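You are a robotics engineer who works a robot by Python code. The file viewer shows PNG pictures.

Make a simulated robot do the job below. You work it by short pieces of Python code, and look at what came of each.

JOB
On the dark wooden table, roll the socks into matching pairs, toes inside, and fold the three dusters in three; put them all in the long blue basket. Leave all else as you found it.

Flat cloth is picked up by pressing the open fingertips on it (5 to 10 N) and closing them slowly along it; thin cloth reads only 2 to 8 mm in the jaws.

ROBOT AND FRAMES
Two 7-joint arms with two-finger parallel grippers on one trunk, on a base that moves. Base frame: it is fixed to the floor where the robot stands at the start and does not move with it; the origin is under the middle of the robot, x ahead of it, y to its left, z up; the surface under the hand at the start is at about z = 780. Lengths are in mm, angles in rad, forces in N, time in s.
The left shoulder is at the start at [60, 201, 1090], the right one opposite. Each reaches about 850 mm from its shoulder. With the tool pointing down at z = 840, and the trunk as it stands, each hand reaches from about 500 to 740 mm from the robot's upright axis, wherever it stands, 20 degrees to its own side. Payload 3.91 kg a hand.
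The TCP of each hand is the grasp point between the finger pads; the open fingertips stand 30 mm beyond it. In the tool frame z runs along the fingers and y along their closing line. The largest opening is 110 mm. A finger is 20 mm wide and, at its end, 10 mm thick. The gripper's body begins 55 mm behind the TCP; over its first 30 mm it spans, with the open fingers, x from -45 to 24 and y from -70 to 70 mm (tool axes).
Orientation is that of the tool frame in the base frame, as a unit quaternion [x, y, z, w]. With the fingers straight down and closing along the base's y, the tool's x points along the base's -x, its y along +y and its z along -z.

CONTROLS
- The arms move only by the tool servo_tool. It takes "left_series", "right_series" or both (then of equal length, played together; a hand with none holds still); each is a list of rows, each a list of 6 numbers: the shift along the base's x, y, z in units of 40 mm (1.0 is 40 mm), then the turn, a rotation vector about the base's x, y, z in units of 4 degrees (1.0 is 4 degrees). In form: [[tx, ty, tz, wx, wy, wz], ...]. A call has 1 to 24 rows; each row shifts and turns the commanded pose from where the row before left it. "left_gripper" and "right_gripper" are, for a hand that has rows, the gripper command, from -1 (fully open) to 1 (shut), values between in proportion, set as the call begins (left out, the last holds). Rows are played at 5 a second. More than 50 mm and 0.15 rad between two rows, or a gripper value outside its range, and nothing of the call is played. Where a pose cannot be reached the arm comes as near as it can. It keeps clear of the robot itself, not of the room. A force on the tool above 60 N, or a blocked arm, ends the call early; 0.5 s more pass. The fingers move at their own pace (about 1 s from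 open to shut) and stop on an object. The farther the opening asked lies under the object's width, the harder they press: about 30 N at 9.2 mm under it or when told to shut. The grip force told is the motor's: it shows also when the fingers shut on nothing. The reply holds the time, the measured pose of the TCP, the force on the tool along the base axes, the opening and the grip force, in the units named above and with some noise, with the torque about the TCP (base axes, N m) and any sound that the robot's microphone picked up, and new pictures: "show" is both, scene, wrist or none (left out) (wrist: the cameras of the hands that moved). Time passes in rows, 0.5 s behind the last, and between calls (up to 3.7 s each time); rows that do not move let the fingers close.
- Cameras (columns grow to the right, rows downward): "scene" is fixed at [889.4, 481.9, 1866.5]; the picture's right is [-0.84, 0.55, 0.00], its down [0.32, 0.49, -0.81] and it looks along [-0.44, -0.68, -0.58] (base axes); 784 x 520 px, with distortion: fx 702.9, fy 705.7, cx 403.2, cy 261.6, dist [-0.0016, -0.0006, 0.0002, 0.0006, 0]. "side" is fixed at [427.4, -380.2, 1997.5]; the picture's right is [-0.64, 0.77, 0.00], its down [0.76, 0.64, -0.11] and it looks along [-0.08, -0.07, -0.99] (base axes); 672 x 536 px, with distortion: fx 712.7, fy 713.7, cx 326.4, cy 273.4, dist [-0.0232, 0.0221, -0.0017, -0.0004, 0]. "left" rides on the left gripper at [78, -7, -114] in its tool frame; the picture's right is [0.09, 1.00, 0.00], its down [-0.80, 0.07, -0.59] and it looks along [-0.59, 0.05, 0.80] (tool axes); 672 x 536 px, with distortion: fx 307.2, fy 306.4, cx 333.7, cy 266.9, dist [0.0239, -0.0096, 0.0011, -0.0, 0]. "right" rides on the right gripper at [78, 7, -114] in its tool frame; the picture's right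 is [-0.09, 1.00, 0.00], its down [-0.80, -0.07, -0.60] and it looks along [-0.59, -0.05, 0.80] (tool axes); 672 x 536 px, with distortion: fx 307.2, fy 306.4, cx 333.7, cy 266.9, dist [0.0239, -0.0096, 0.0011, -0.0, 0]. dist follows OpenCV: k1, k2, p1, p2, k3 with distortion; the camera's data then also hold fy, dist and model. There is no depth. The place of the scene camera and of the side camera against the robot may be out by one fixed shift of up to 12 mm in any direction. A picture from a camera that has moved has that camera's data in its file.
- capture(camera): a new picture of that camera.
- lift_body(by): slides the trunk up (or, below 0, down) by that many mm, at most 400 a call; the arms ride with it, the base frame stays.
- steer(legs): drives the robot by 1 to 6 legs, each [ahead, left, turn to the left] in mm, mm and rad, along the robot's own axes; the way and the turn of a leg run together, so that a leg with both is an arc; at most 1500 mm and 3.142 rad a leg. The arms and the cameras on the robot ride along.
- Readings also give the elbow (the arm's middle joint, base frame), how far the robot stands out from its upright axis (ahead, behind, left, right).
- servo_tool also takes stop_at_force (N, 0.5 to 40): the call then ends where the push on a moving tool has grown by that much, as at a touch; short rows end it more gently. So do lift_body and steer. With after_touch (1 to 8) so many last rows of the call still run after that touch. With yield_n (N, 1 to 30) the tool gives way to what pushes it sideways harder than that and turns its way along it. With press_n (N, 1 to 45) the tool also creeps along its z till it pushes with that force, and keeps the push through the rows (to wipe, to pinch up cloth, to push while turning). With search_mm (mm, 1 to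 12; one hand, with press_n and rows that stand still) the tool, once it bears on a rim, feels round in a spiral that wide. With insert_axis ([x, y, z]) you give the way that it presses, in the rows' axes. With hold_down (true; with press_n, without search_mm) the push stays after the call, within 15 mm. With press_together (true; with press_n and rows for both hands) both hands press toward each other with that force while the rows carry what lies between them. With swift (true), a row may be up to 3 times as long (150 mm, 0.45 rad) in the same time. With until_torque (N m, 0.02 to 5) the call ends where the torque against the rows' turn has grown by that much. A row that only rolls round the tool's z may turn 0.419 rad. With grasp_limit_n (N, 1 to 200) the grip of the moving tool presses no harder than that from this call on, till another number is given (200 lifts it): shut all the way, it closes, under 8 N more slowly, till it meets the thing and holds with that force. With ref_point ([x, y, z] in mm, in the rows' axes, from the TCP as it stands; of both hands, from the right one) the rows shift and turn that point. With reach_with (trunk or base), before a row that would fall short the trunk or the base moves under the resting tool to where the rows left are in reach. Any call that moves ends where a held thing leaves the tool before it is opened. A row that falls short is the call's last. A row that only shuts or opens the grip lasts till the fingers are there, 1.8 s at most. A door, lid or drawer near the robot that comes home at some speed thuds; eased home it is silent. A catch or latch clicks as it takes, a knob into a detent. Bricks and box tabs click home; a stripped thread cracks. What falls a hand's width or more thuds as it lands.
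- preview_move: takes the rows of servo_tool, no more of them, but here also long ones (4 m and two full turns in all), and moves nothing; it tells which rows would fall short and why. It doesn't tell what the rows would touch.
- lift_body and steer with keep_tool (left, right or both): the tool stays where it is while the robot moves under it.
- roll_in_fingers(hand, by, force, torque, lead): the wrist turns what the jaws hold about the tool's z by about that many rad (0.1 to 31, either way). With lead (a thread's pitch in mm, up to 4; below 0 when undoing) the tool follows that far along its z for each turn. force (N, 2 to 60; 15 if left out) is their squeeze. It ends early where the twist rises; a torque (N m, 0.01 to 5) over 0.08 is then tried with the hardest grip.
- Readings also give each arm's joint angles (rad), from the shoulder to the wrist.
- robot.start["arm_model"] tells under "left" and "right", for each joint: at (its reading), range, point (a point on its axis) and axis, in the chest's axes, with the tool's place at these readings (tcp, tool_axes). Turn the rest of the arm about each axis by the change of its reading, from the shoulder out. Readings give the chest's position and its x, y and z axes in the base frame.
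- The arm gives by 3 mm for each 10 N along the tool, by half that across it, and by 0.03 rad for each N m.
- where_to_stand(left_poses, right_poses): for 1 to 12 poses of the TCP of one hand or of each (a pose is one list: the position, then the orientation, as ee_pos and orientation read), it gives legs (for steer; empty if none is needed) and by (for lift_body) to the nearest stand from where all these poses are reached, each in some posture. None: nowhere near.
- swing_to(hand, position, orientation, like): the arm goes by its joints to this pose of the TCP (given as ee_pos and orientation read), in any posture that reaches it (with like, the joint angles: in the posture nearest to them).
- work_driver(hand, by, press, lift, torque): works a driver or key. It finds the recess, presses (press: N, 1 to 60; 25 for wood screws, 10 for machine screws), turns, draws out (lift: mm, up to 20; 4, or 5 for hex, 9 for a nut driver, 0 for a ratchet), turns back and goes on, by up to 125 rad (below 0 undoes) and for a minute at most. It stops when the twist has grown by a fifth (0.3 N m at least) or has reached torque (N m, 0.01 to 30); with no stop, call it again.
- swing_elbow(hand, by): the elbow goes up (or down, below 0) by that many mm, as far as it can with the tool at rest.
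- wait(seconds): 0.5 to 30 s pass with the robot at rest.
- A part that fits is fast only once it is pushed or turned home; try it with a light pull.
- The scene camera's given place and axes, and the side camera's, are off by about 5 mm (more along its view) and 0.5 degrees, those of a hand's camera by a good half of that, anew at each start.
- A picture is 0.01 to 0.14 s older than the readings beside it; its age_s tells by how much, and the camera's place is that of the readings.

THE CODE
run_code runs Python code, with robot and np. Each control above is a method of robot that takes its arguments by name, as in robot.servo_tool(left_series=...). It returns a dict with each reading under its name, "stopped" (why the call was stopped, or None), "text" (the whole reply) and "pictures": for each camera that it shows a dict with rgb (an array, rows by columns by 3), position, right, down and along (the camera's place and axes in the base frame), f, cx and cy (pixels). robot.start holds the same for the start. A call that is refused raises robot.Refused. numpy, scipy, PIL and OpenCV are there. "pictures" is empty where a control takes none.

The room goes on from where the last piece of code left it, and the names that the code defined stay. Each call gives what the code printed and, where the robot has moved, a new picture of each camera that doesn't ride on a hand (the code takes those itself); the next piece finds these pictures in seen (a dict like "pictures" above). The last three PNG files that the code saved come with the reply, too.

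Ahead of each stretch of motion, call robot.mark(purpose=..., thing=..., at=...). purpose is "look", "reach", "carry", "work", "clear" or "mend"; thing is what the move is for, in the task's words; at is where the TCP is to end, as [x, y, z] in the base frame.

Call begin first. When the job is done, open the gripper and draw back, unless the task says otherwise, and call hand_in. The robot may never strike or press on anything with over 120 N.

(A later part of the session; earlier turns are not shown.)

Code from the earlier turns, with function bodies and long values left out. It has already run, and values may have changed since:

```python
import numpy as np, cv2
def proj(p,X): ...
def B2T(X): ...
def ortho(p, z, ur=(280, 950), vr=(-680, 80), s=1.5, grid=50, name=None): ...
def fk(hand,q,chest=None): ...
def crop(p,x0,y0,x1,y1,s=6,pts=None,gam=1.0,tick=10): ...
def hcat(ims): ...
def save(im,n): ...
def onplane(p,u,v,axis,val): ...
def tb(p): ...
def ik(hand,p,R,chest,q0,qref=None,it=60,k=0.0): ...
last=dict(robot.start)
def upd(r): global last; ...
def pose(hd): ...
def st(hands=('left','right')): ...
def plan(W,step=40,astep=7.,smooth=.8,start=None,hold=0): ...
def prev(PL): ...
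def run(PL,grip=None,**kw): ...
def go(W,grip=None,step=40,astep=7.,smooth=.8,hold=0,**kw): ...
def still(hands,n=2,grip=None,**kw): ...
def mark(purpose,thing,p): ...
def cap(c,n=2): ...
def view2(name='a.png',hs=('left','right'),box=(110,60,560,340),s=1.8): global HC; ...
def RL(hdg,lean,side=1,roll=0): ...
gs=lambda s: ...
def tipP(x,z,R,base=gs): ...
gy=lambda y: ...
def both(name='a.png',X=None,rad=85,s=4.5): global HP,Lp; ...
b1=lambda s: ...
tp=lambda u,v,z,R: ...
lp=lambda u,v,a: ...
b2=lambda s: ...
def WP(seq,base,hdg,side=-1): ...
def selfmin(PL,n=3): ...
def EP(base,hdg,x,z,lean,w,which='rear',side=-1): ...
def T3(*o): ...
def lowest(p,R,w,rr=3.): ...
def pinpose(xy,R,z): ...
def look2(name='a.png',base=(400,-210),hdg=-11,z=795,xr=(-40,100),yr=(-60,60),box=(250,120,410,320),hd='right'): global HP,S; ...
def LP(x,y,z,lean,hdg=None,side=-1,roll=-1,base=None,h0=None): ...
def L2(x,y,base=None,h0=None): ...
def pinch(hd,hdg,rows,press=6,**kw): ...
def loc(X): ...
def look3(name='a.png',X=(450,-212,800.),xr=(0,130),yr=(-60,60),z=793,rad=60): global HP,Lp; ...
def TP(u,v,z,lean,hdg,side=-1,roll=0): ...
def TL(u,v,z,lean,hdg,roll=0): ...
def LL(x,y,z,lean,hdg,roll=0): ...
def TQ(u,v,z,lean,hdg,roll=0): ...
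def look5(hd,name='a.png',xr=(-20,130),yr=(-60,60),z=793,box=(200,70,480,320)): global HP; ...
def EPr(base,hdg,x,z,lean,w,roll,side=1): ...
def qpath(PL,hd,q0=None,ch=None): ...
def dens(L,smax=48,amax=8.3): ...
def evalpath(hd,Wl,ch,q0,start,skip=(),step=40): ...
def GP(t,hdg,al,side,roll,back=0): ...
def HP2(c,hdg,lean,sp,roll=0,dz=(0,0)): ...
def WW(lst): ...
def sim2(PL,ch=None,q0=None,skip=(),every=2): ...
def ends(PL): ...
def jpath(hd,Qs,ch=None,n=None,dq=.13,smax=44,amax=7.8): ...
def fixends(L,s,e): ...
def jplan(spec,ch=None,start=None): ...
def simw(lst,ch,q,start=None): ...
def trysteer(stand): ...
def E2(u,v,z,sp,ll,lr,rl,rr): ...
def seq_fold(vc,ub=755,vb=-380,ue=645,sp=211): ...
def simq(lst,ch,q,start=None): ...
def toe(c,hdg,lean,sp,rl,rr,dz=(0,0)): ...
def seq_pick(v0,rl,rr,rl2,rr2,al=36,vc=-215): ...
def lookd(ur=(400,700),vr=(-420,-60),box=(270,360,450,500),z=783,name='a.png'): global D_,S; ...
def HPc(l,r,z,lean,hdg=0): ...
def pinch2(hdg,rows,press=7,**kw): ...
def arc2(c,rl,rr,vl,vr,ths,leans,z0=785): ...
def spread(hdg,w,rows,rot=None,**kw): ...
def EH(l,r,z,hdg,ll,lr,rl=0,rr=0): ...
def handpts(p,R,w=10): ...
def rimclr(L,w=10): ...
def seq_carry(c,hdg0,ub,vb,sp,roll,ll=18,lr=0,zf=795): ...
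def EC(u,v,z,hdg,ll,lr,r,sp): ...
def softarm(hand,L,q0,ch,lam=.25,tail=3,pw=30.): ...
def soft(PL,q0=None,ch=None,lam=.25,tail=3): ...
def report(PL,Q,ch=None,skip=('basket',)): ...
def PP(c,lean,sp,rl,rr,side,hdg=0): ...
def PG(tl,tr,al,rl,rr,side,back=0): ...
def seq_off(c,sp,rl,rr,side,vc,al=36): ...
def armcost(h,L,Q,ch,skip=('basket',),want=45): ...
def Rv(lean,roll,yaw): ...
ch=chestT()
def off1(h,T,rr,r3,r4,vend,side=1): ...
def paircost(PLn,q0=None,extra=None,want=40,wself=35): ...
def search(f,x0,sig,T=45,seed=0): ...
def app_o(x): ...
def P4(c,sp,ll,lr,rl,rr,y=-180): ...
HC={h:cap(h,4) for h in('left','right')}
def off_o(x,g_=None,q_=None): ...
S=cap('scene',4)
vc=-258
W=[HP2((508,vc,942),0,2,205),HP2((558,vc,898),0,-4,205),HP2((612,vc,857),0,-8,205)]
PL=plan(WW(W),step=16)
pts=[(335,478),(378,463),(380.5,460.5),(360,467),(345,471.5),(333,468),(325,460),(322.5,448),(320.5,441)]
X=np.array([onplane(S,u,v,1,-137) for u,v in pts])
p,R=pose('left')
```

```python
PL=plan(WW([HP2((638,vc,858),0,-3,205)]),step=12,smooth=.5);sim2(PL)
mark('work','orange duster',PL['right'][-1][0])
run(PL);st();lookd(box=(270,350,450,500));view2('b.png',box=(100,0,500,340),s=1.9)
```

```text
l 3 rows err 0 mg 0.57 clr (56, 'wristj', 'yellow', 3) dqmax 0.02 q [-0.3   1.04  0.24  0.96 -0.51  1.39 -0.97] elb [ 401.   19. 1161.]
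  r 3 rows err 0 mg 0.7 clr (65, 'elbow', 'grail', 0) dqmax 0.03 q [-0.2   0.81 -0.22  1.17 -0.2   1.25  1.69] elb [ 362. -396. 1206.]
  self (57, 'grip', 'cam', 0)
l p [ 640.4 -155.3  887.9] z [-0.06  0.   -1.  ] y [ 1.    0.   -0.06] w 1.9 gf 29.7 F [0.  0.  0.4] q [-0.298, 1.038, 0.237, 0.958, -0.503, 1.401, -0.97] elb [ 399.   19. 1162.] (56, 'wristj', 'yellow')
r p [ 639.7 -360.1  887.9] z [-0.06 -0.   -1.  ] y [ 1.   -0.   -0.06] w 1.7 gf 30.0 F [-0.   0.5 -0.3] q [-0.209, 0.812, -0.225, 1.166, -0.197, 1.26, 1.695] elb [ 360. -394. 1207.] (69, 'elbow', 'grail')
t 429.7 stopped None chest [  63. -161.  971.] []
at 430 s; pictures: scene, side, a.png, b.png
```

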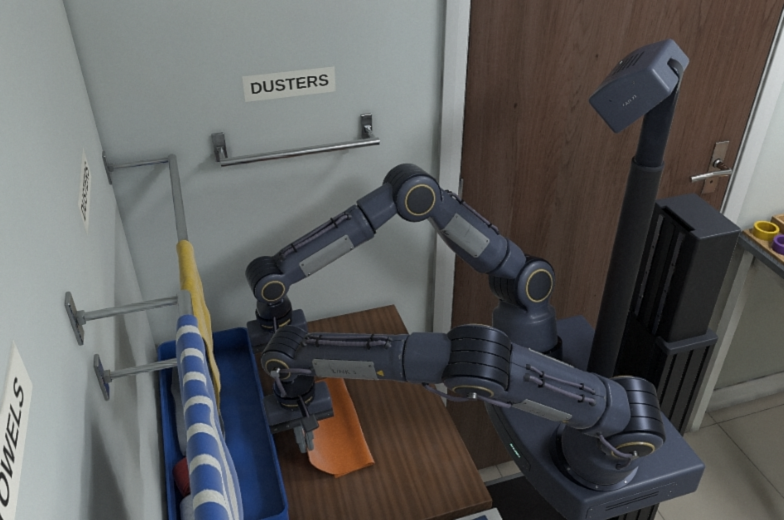

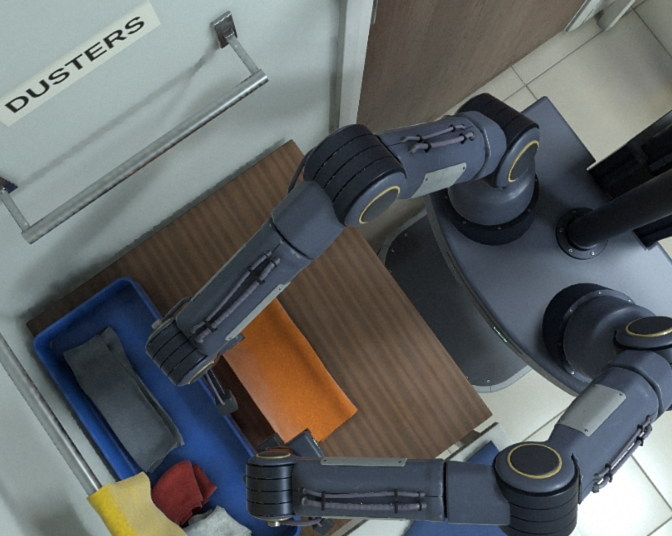

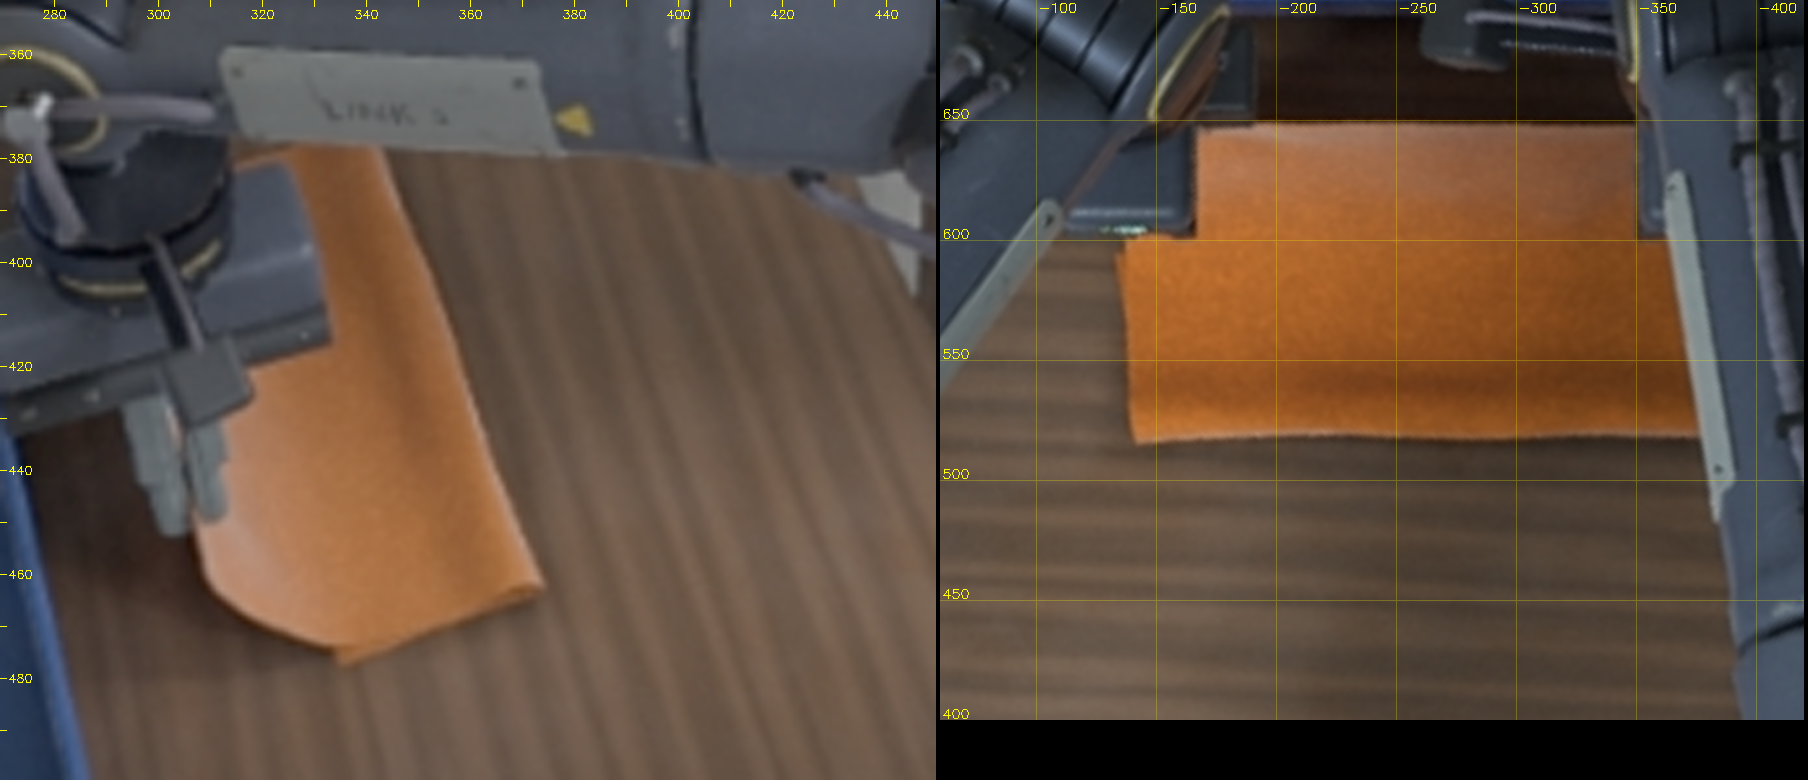

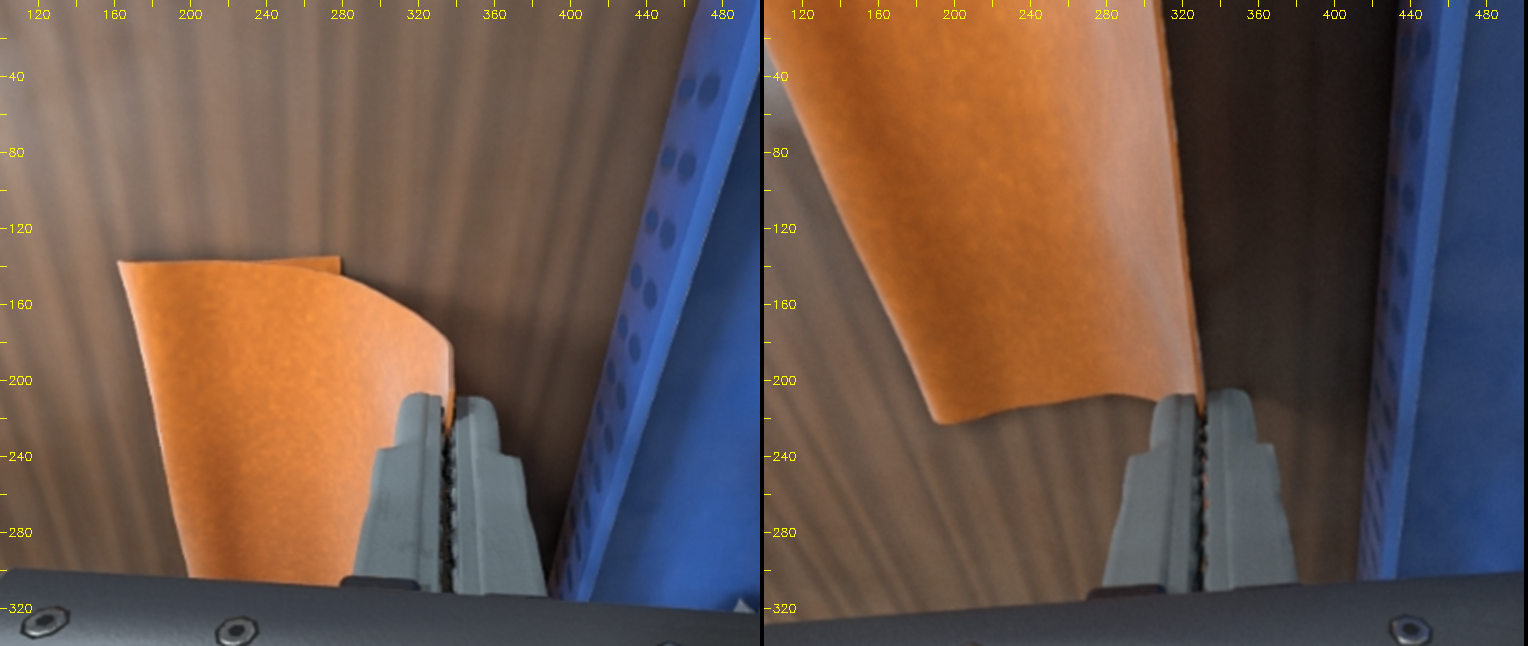

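```python
def HPs(l,r,z,lean,side=1): return {'left':TP(l[0],l[1],z,lean,0,side),'right':TP(r[0],r[1],z,lean,0,side)}
W=[HP2((606,vc,862),0,3,205),HP2((574,vc,850),0,10,205),HP2((551,vc,825),0,16,205),HPs((540,vc+102.5),(536,vc-102.5),797,21)]
PL=plan(WW(W),step=14,smooth=.7);sim2(PL)
mark('work','orange duster',PL['right'][-1][0])
run(PL);st();lookd(box=(270,350,450,500));view2('b.png',box=(170,60,500,320),s=2.3)
```

```text
l 12 rows err 0 mg 0.6 clr (54, 'wristj', 'yellow', 0) dqmax 0.11 q [-0.56  0.76 -0.02  1.86 -0.95  0.58 -0.27] elb [ 320.   10. 1243.]
  r 12 rows err 0 mg 0.59 clr (64, 'elbow', 'grail', 2) dqmax 0.1 q [-0.43  0.52 -0.46  2.07 -0.49  0.27  2.02] elb [ 274. -397. 1270.]
  self (56, 'grip', 'cam', 0)
l p [ 529.6 -156.1  825.5] z [ 0.35  0.   -0.94] y [0.94 0.   0.35] w 1.9 gf 29.8 F [-0.1 -0.   0.5] q [-0.557, 0.756, -0.023, 1.854, -0.935, 0.586, -0.279] elb [ 318.   10. 1244.] (78, 'grip', 'table')
r p [ 524.9 -360.1  824.8] z [ 0.35 -0.   -0.93] y [ 0.93 -0.    0.35] w 1.7 gf 29.7 F [ 0.2  0.6 -0.4] q [-0.445, 0.52, -0.473, 2.068, -0.478, 0.272, 2.014] elb [ 273. -395. 1271.] (78, 'grip', 'table')
t 433.3 stopped None chest [  62. -161.  971.] []
at 433 s; pictures: scene, side, a.png, b.png
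```

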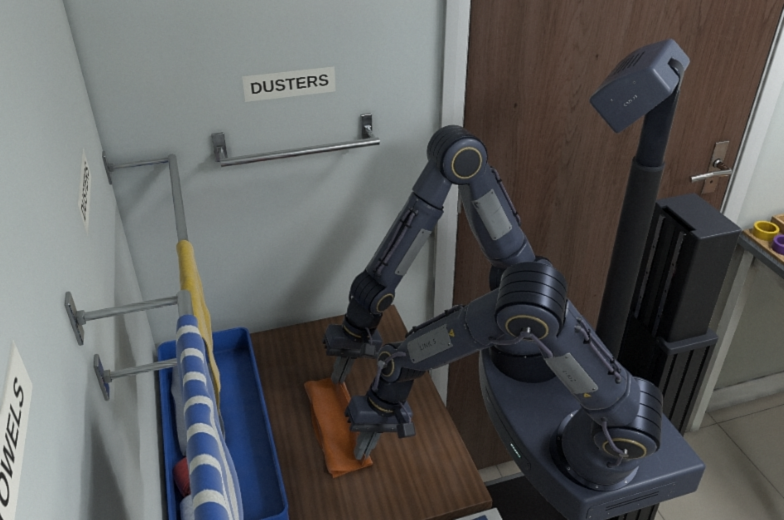

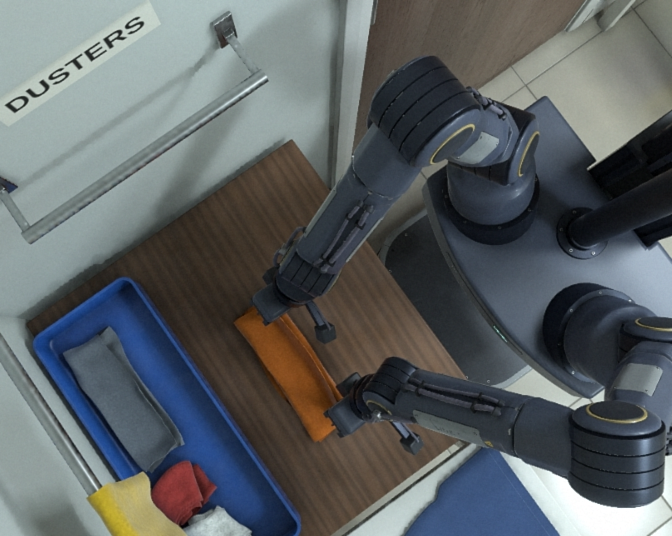

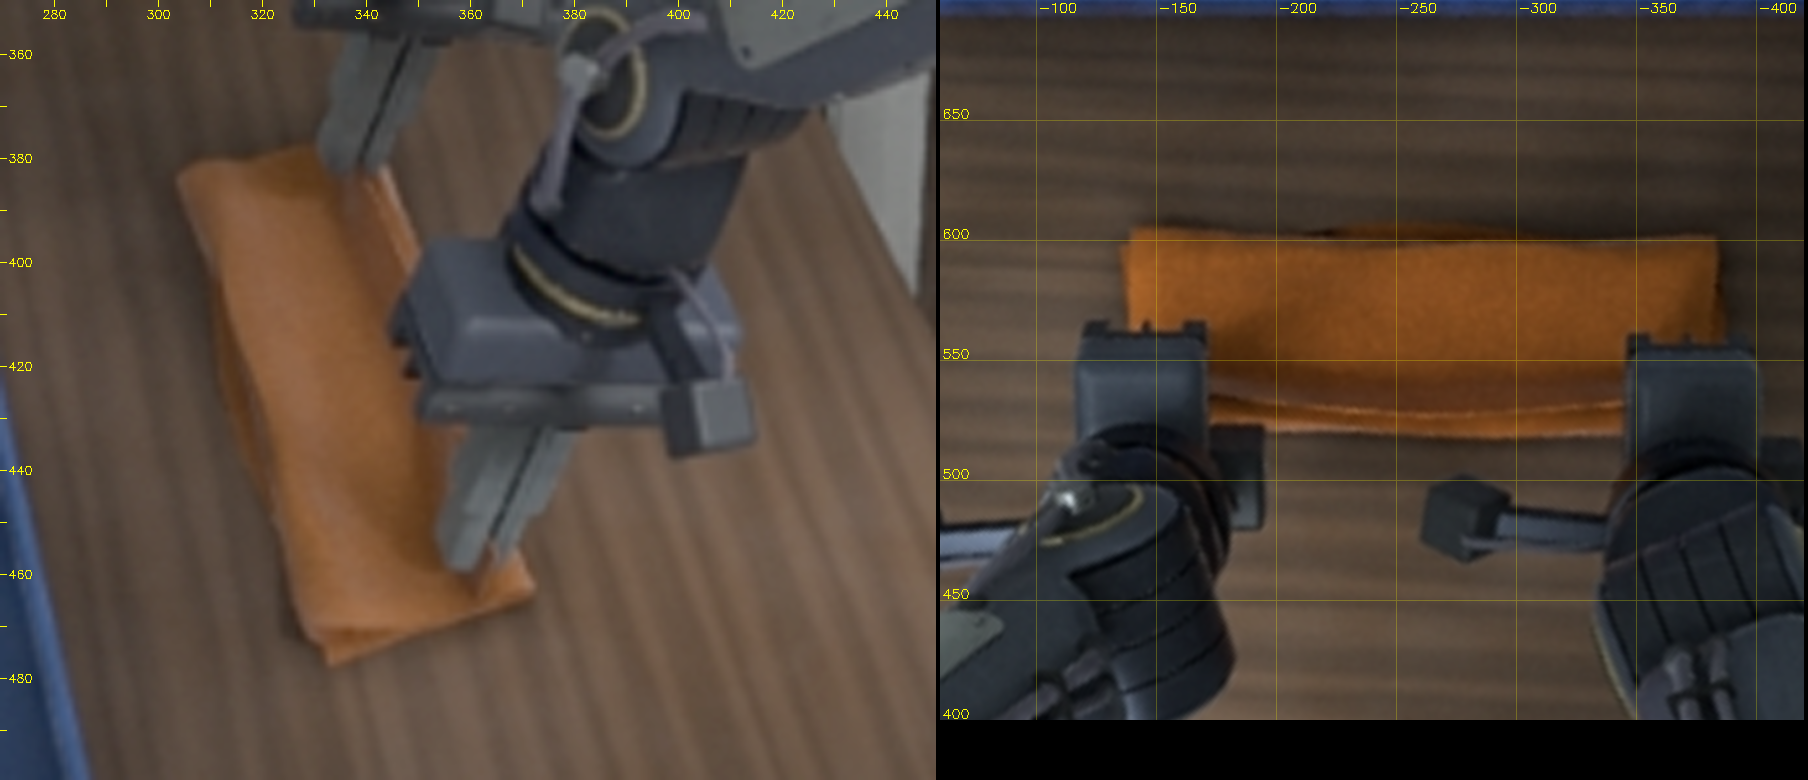

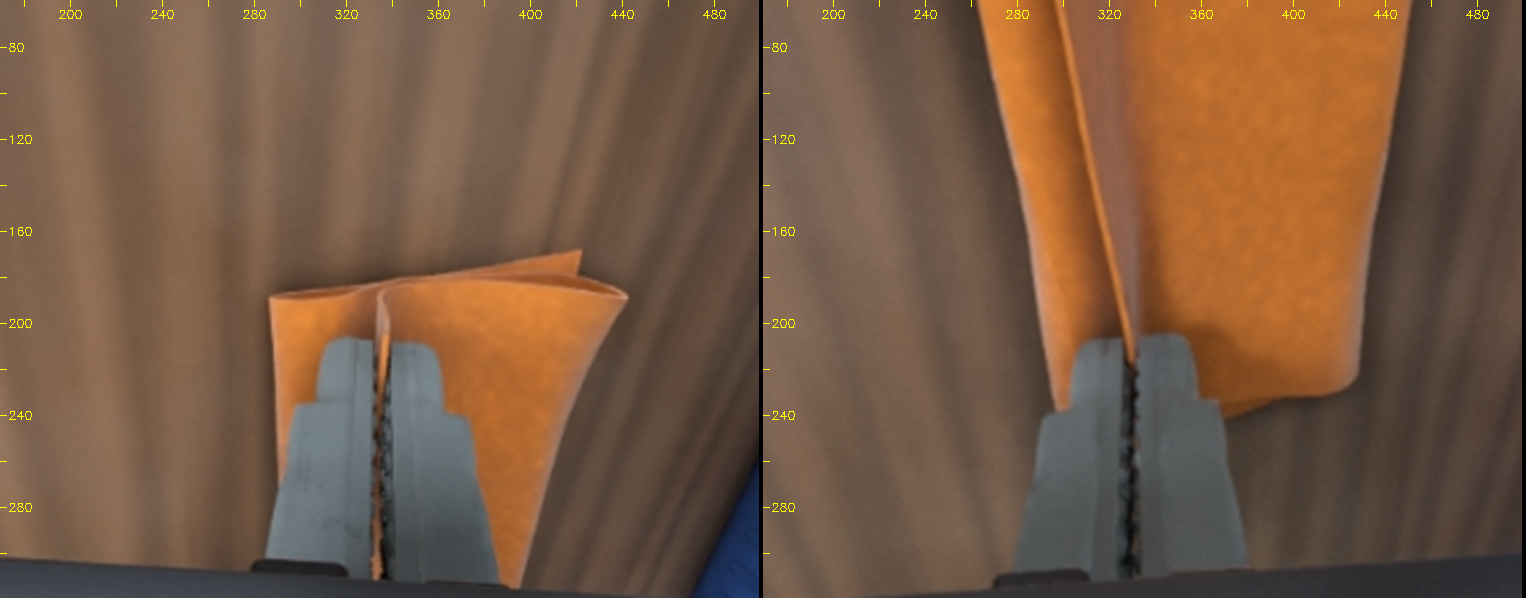

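```python
mark('clear','orange duster',pose('right')[0])
still(['left','right'],1,{'left':24,'right':24})
W=[HP2((530,vc,812),0,13,205),{'left':tp(548,-155,822,RL(-135,0,-1)),'right':tp(548,-362,822,RL(-135,0,-1))},EH((559,-155),(560,-366),804,-90,3,-3)]
PL=plan(WW(W),step=15,astep=8,smooth=.6);sim2(PL)
mark('reach','orange duster',PL['right'][-1][0])
run({h:L[:4] for h,L in PL.items()});run({h:L[3:] for h,L in PL.items()},{'left':46,'right':46});st()
HC={h:cap(h,4) for h in('left','right')}
save(hcat([crop(HC[h],200,100,470,320,3,gam=.8,tick=20) for h in HC]),'a.png')
save(hcat([ortho(HC['left'],786,(500,620),(-220,-100),5,10),ortho(HC['right'],786,(500,620),(-420,-300),5,10)]),'b.png')
```

```text
l 14 rows err 0 mg 0.8 clr (77, 'grip', 'table', 0) dqmax 0.13 q [-0.49  0.87 -0.12  1.48 -0.23  0.93  0.57] elb [3.480e+02 1.000e+00 1.218e+03]
  r 14 rows err 0 mg 0.59 clr (14, 'elbow', 'grail', 14) dqmax 0.17 q [ 0.08  0.64  0.14  1.64 -0.48  0.94  0.33] elb [ 323. -470. 1219.]
  self (56, 'wrist', 'cam', 0)
l p [ 559.6 -154.1  834. ] z [-0.   -0.05 -1.  ] y [ 0.01  1.   -0.05] w 45.9 gf 0.0 F [ 0.  -0.1  0.4] q [-0.499, 0.864, -0.12, 1.487, -0.229, 0.93, 0.56] elb [ 346.   -0. 1220.] (105, 'grip', 'table')
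r p [ 559.9 -368.8  833.2] z [-0.    0.06 -1.  ] y [-0.    1.    0.06] w 45.7 gf 0.1 F [-0.2  0.6 -0.2] q [0.089, 0.639, 0.147, 1.641, -0.473, 0.934, 0.321] elb [ 321. -473. 1220.] (13, 'elbow', 'grail')
t 438.0 stopped None chest [  63. -161.  971.] []
at 438 s; pictures: scene, side, a.png, b.png
```

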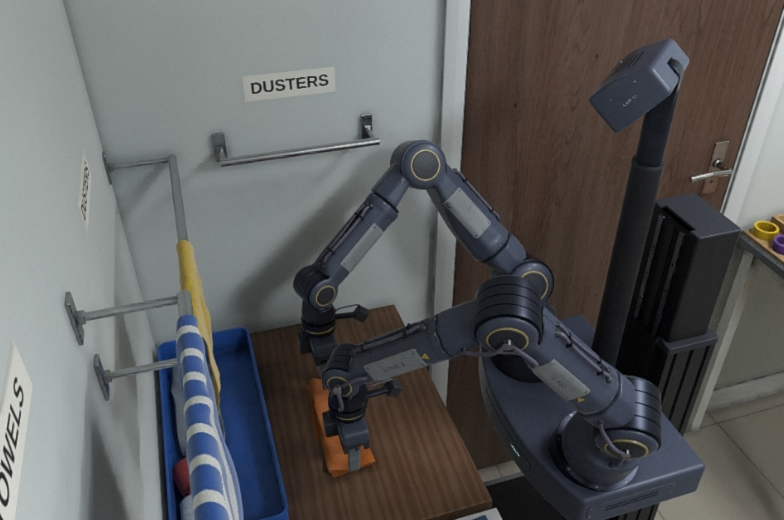

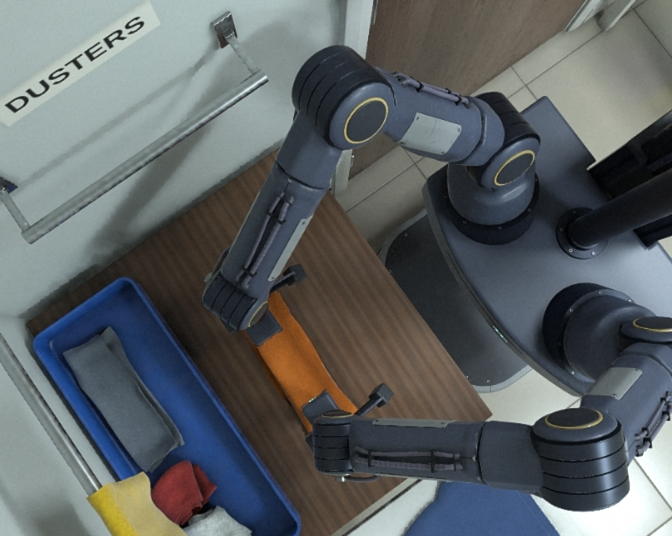

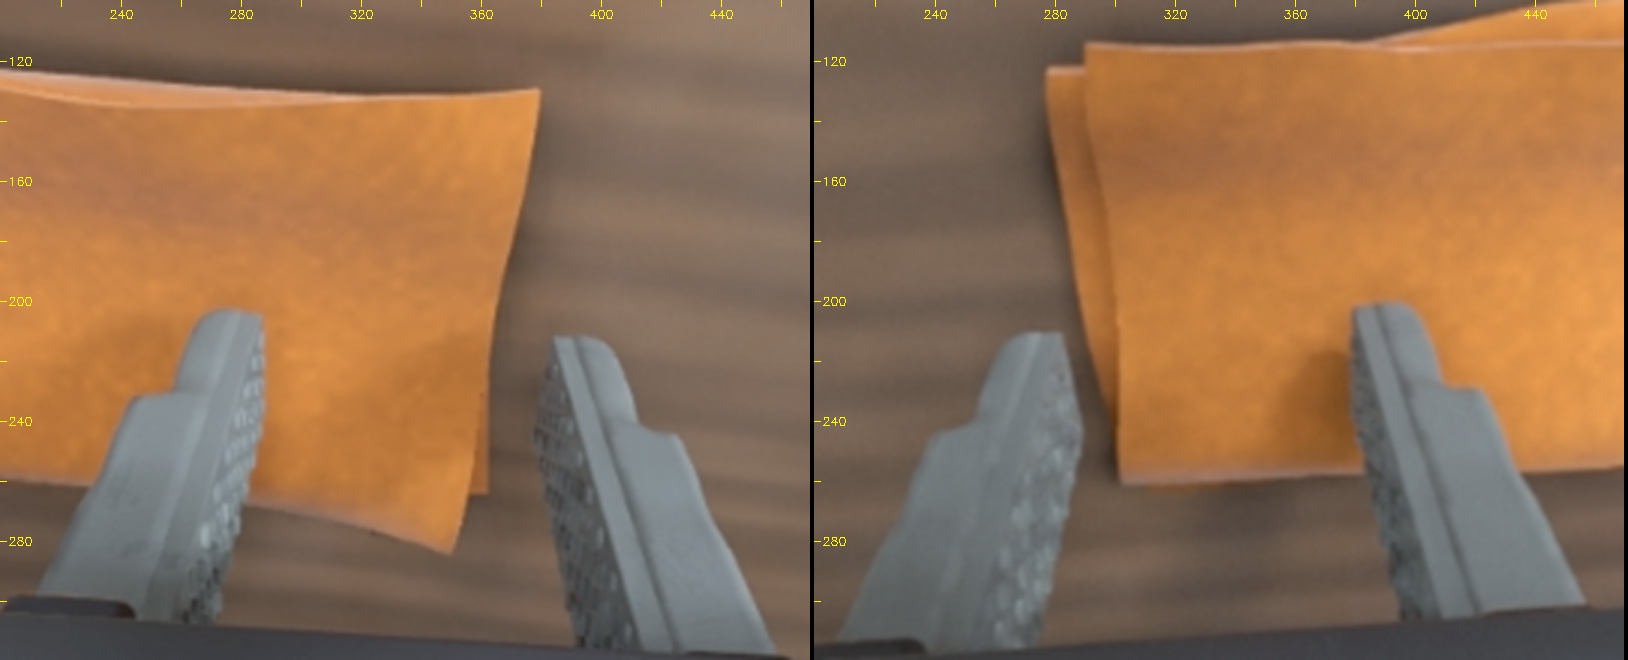

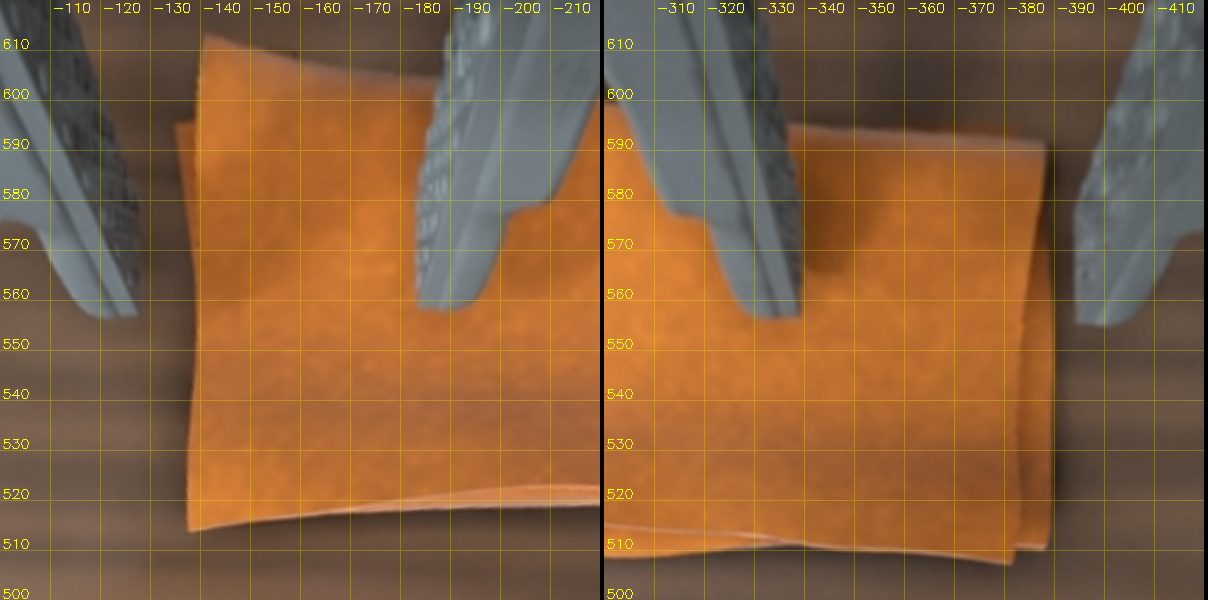

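```python
def carryW(c,ub,vb,sp,roll,zf,ll=12,lr=-2):
    return [EC(c[0]+4,c[1]-2,828,-90,6,-5,0,sp),EC(c[0]+55,c[1]-50,876,-90,8,-5,roll*.4,sp),EC(ub-50,vb+10,884,-90,ll,lr,roll*.9,sp),EC(ub-3,vb,850,-90,ll,lr,roll,sp),EC(ub,vb,zf,-90,ll,lr,roll,sp)]
g0=EC(557,-264,783,-90,3,-3,0,172)
qn={h:np.array(last[h+'_joint angles']) for h in g0}
for q3 in(None,-.15,-.4):
    q=dict(qn)
    if q3 is not None:
        qr=qn['right'].copy();qr[0]+=(q3-qr[2])*.8;qr[2]=q3;q['right']=ik('right',*pose('right'),ch,qr)[0];print('elbow',fk('right',q['right'],ch)[2][3].round())
    for ub,vb,roll in((742,-385,-10),):
        PL=plan(WW(carryW((557,-264),ub,vb,174,roll,795)),step=25,start=g0);print(q3,{h:rimclr(PL[h],38) for h in PL});sim2(PL,q0=q,skip=('basket',))
```

```text
None {'left': (21, 12), 'right': (25, 12)}
  l 16 rows err 32 mg 0.02 clr (25, 'wristj', 'yellow', 12) dqmax 0.27 q [-0.46  1.63 -0.05  0.05 -0.16  1.38  0.48] elb [ 423. -109. 1003.]
  r 16 rows err 0 mg 0.78 clr (5, 'elbow', 'grail', 8) dqmax 0.1 q [ 0.22  1.02  0.16  0.83 -0.47  1.11 -0.01] elb [ 402. -481. 1116.]
  self (44, 'grip', 'grip', 0)
elbow [ 323. -446. 1229.]
-0.15 {'left': (21, 12), 'right': (25, 12)}
  l 16 rows err 32 mg 0.02 clr (25, 'wristj', 'yellow', 12) dqmax 0.27 q [-0.46  1.63 -0.05  0.05 -0.16  1.38  0.48] elb [ 423. -109. 1003.]
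  r 16 rows err 0 mg 0.78 clr (14, 'elbow', 'grail', 10) dqmax 0.1 q [ 0.14  1.02 -0.03  0.83 -0.29  1.08 -0.08] elb [ 405. -462. 1124.]
  self (44, 'grip', 'grip', 0)
elbow [ 323. -424. 1235.]
-0.4 {'left': (21, 12), 'right': (25, 12)}
  l 16 rows err 32 mg 0.02 clr (25, 'wristj', 'yellow', 12) dqmax 0.27 q [-0.46  1.63 -0.05  0.05 -0.16  1.38  0.48] elb [ 423. -109. 1003.]
  r 16 rows err 0 mg 0.78 clr (26, 'elbow', 'grail', 10) dqmax 0.1 q [ 0.09  1.02 -0.18  0.83 -0.14  1.07 -0.14] elb [ 408. -446. 1128.]
  self (44, 'grip', 'grip', 0)
at 438 s; pictures: none, as the robot has not moved
```

```python
mark('reach','orange duster',pose('right')[0])
upd(robot.swing_elbow(hand='right',by=18));st(['right'])
W=[EH((559,-159),(554,-369.5),785.5,-90,2.8,-2.8)]
mark('reach','orange duster',W[0]['right'][0])
go(WW(W),step=9,smooth=.3)
mark('work','orange duster',W[0]['right'][0])
still(['left','right'],5,press_n=7);st()
for h in('left','right'):print(h,B2T(last[h+'_moment']).round(2))
view2('a.png',box=(220,120,460,320),s=3.2)
```

```text
r p [ 559.7 -368.2  833.4] z [-0.    0.06 -1.  ] y [-0.    1.    0.06] w 45.7 gf 0.0 F [-0.1  0.4 -0.2] q [-0.112, 0.639, -0.136, 1.642, -0.267, 0.887, 0.171] elb [ 321. -434. 1234.] (40, 'elbow', 'grail')
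t 438.9 stopped None chest [  63. -161.  971.] []
l p [ 558.4 -158.5  811.5] z [ 0.   -0.05 -1.  ] y [ 0.01  1.   -0.05] w 45.7 gf 0.0 F [0.  0.2 7.4] q [-0.497, 0.909, -0.126, 1.497, -0.236, 0.871, 0.572] elb [ 355.   -8. 1210.] (83, 'grip', 'table')
r p [ 554.5 -371.1  810.9] z [-0.    0.04 -1.  ] y [-0.    1.    0.04] w 45.7 gf 0.1 F [-2.1 -0.1  9.6] q [-0.108, 0.674, -0.152, 1.674, -0.291, 0.82, 0.188] elb [ 330. -432. 1228.] (39, 'elbow', 'grail')
t 441.2 stopped None chest [  62. -161.  972.] []
left [0.12 0.05 0.01]
right [-0.06  0.03 -0.03]
at 441 s; pictures: scene, side, a.png
```

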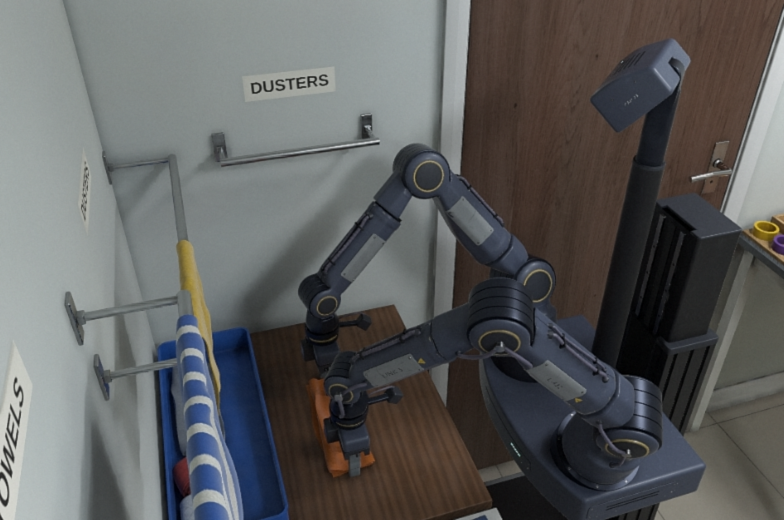

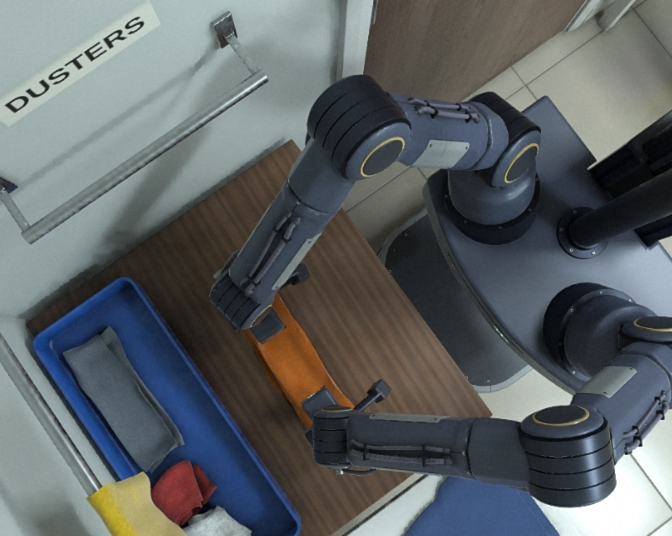

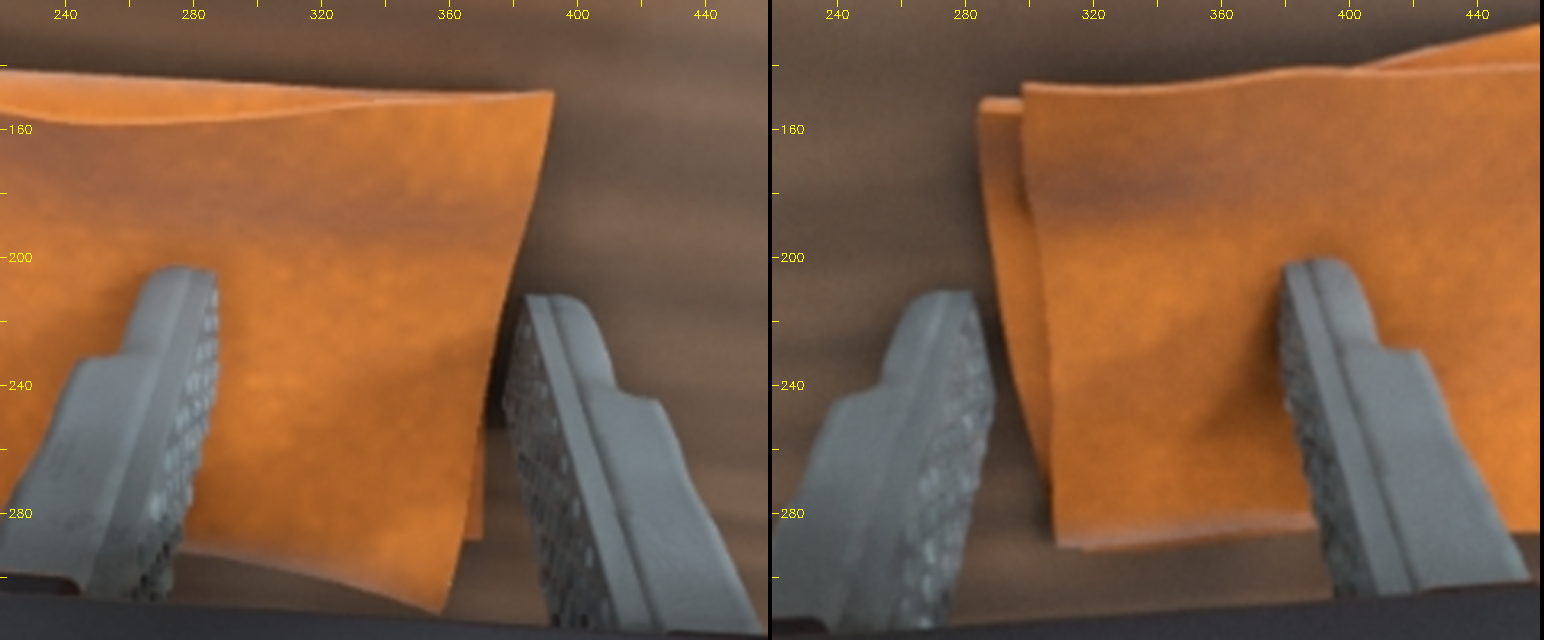

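```python
pinch2({'left':-90,'right':90},[2,7,7,4,0,0],7);st()
view2('a.png',box=(220,100,460,320),s=3.2)
wl,wr=last['left_grip_width'],last['right_grip_width']
if min(wl,wr)>2:
    tips={h:pose(h)[0]+30*pose(h)[1][:,2] for h in('left','right')};c=(tips['left']+tips['right'])/2;sp=np.linalg.norm((tips['left']-tips['right'])[:2])+2;print(c,sp)
    W=[EC(c[0]+3,c[1]-2,822,-90,6,-5,0,sp)]
    mark('carry','orange duster',W[0]['right'][0])
    go(WW(W),step=12,smooth=.6);st();view2('b.png',box=(130,40,530,340),s=1.9);lookd(z=820)
```

```text
l p [ 559.  -178.7  811.9] z [ 0.01 -0.05 -1.  ] y [ 0.01  1.   -0.05] w 5.6 gf 30.0 F [ 0.4 -0.8  6.3] q [-0.525, 0.935, -0.119, 1.463, -0.225, 0.88, 0.6] elb [ 356.  -19. 1207.] (84, 'grip', 'table')
r p [ 555.4 -351.8  811.6] z [ 0.    0.04 -1.  ] y [-0.    1.    0.04] w 3.7 gf 30.2 F [ 0.8 -0.9  7.4] q [-0.148, 0.686, -0.15, 1.676, -0.29, 0.815, 0.232] elb [ 331. -422. 1228.] (46, 'elbow', 'grail')
t 442.6 stopped None chest [  62. -161.  971.] []
[ 557.29490586 -265.38135376  781.78687542] 172.10535207882683
l p [ 560.  -177.7  848.7] z [-0.01 -0.1  -0.99] y [ 0.   1.  -0.1] w 5.4 gf 30.2 F [-0.2  0.   0.1] q [-0.508, 0.864, -0.087, 1.445, -0.19, 0.956, 0.567] elb [ 345.   -2. 1221.] (116, 'grip', 'basket')
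r p [ 559.2 -355.2  849. ] z [ 0.    0.09 -1.  ] y [-0.    1.    0.09] w 3.7 gf 29.9 F [-0.2  0.6 -0.5] q [-0.129, 0.613, -0.119, 1.639, -0.248, 0.915, 0.183] elb [ 313. -434. 1240.] (44, 'elbow', 'grail')
t 444.1 stopped None chest [  63. -161.  971.] []
at 444 s; pictures: scene, side, b.png, a.png
```

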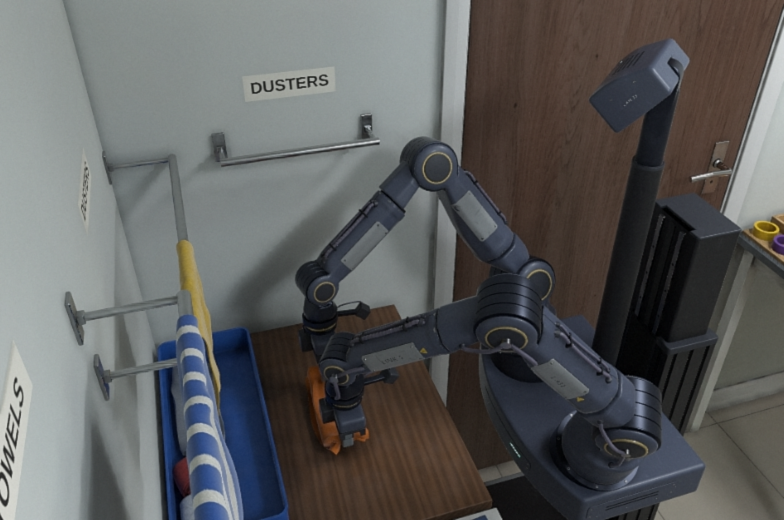

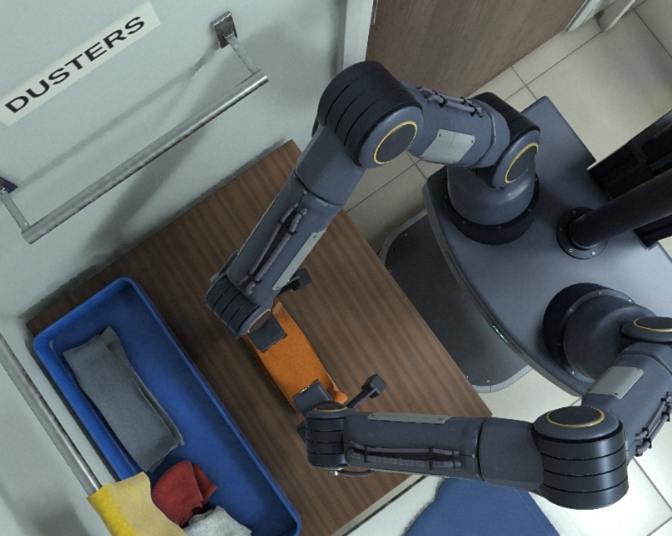

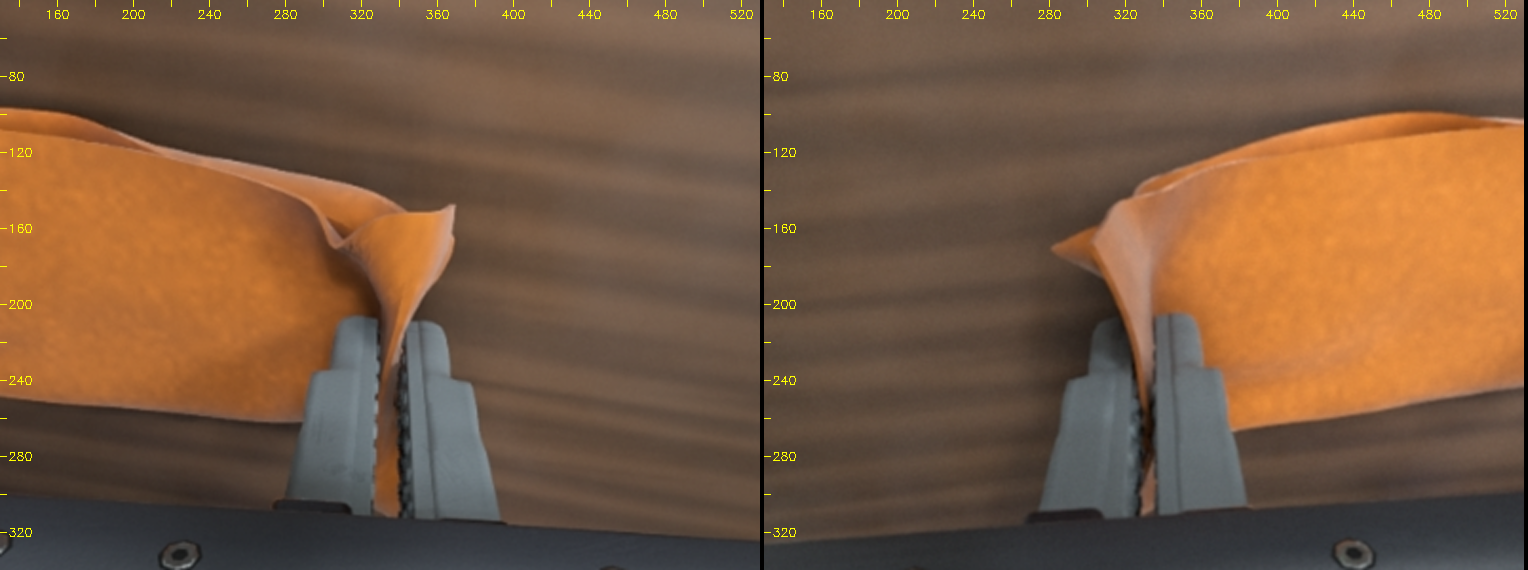

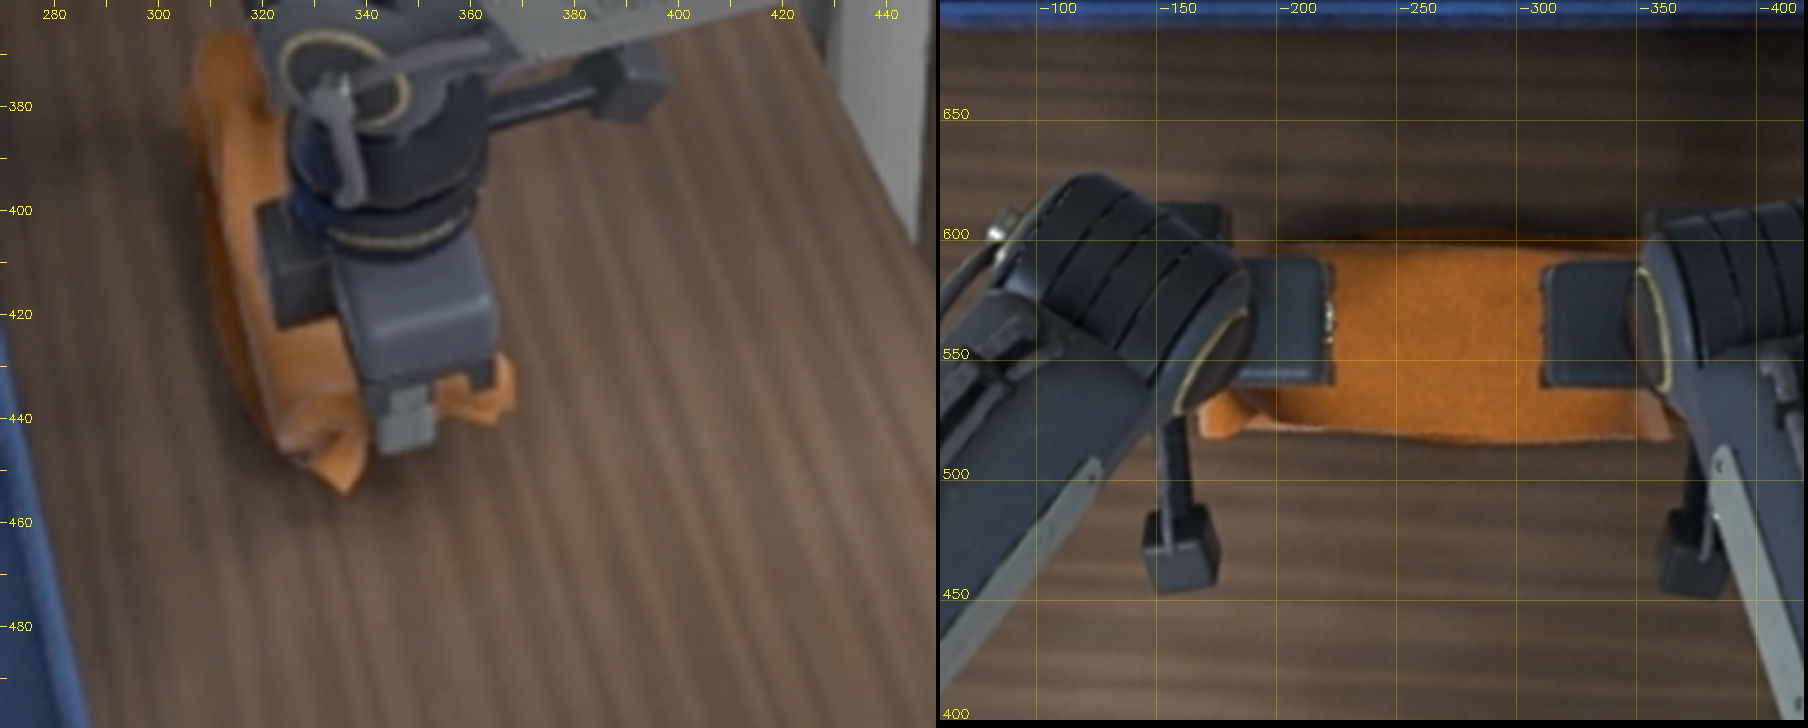

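```python
sp=172
W=[EC(615,-312,880,-90,9,-5,-9,sp),EC(695,-368,888,-90,15,-3,-18,sp),EC(746,-378,858,-90,16,-2,-19,sp),EC(749,-378,820,-90,16,-2,-19,sp),EC(748,-378,797,-90,15,-2,-18,sp)]
PL=plan(WW(W),step=[25,26,20,16,10]);print({h:rimclr(PL[h],38) for h in PL});q=sim2(PL,skip=('basket',))
okr=min(rimclr(PL[h],38)[0] for h in PL)>=8
if prev(PL) and okr:
    mark('carry','orange duster',PL['right'][-1][0])
    run(PL);st();view2('b.png',box=(130,40,530,340),s=1.9)
```

```text
{'left': (12, 17), 'right': (24, 17)}
  l 17 rows err 0 mg 0.58 clr (48, 'wristj', 'yellow', 12) dqmax 0.1 q [-0.48  1.37 -0.07  0.61 -0.19  0.93  0.55] elb [ 416.  -78. 1088.]
  r 17 rows err 0 mg 0.98 clr (17, 'elbow', 'grail', 10) dqmax 0.07 q [ 0.11  0.94 -0.1   1.02 -0.23  0.83 -0.08] elb [ 392. -458. 1150.]
  self (53, 'grip', 'grip', 0)
preview: every row is in reach
l p [ 738.6 -284.7  824. ] z [ 0.31 -0.25 -0.92] y [-0.    0.96 -0.26] w 5.4 gf 30.1 F [-0.1  0.1  0.3] q [-0.478, 1.349, -0.072, 0.644, -0.183, 0.906, 0.557] elb [ 413.  -77. 1093.] (23, 'grip', 'basket')
r p [ 739.5 -465.7  826.7] z [ 0.31  0.03 -0.95] y [0.   1.   0.03] w 3.7 gf 29.8 F [ 0.1 -0.1  3.4] q [0.099, 0.93, -0.105, 1.025, -0.225, 0.838, -0.077] elb [ 390. -457. 1152.] (39, 'grip', 'basket')
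t 448.0 stopped None chest [  63. -162.  971.] []
at 448 s; pictures: scene, side, b.png
```

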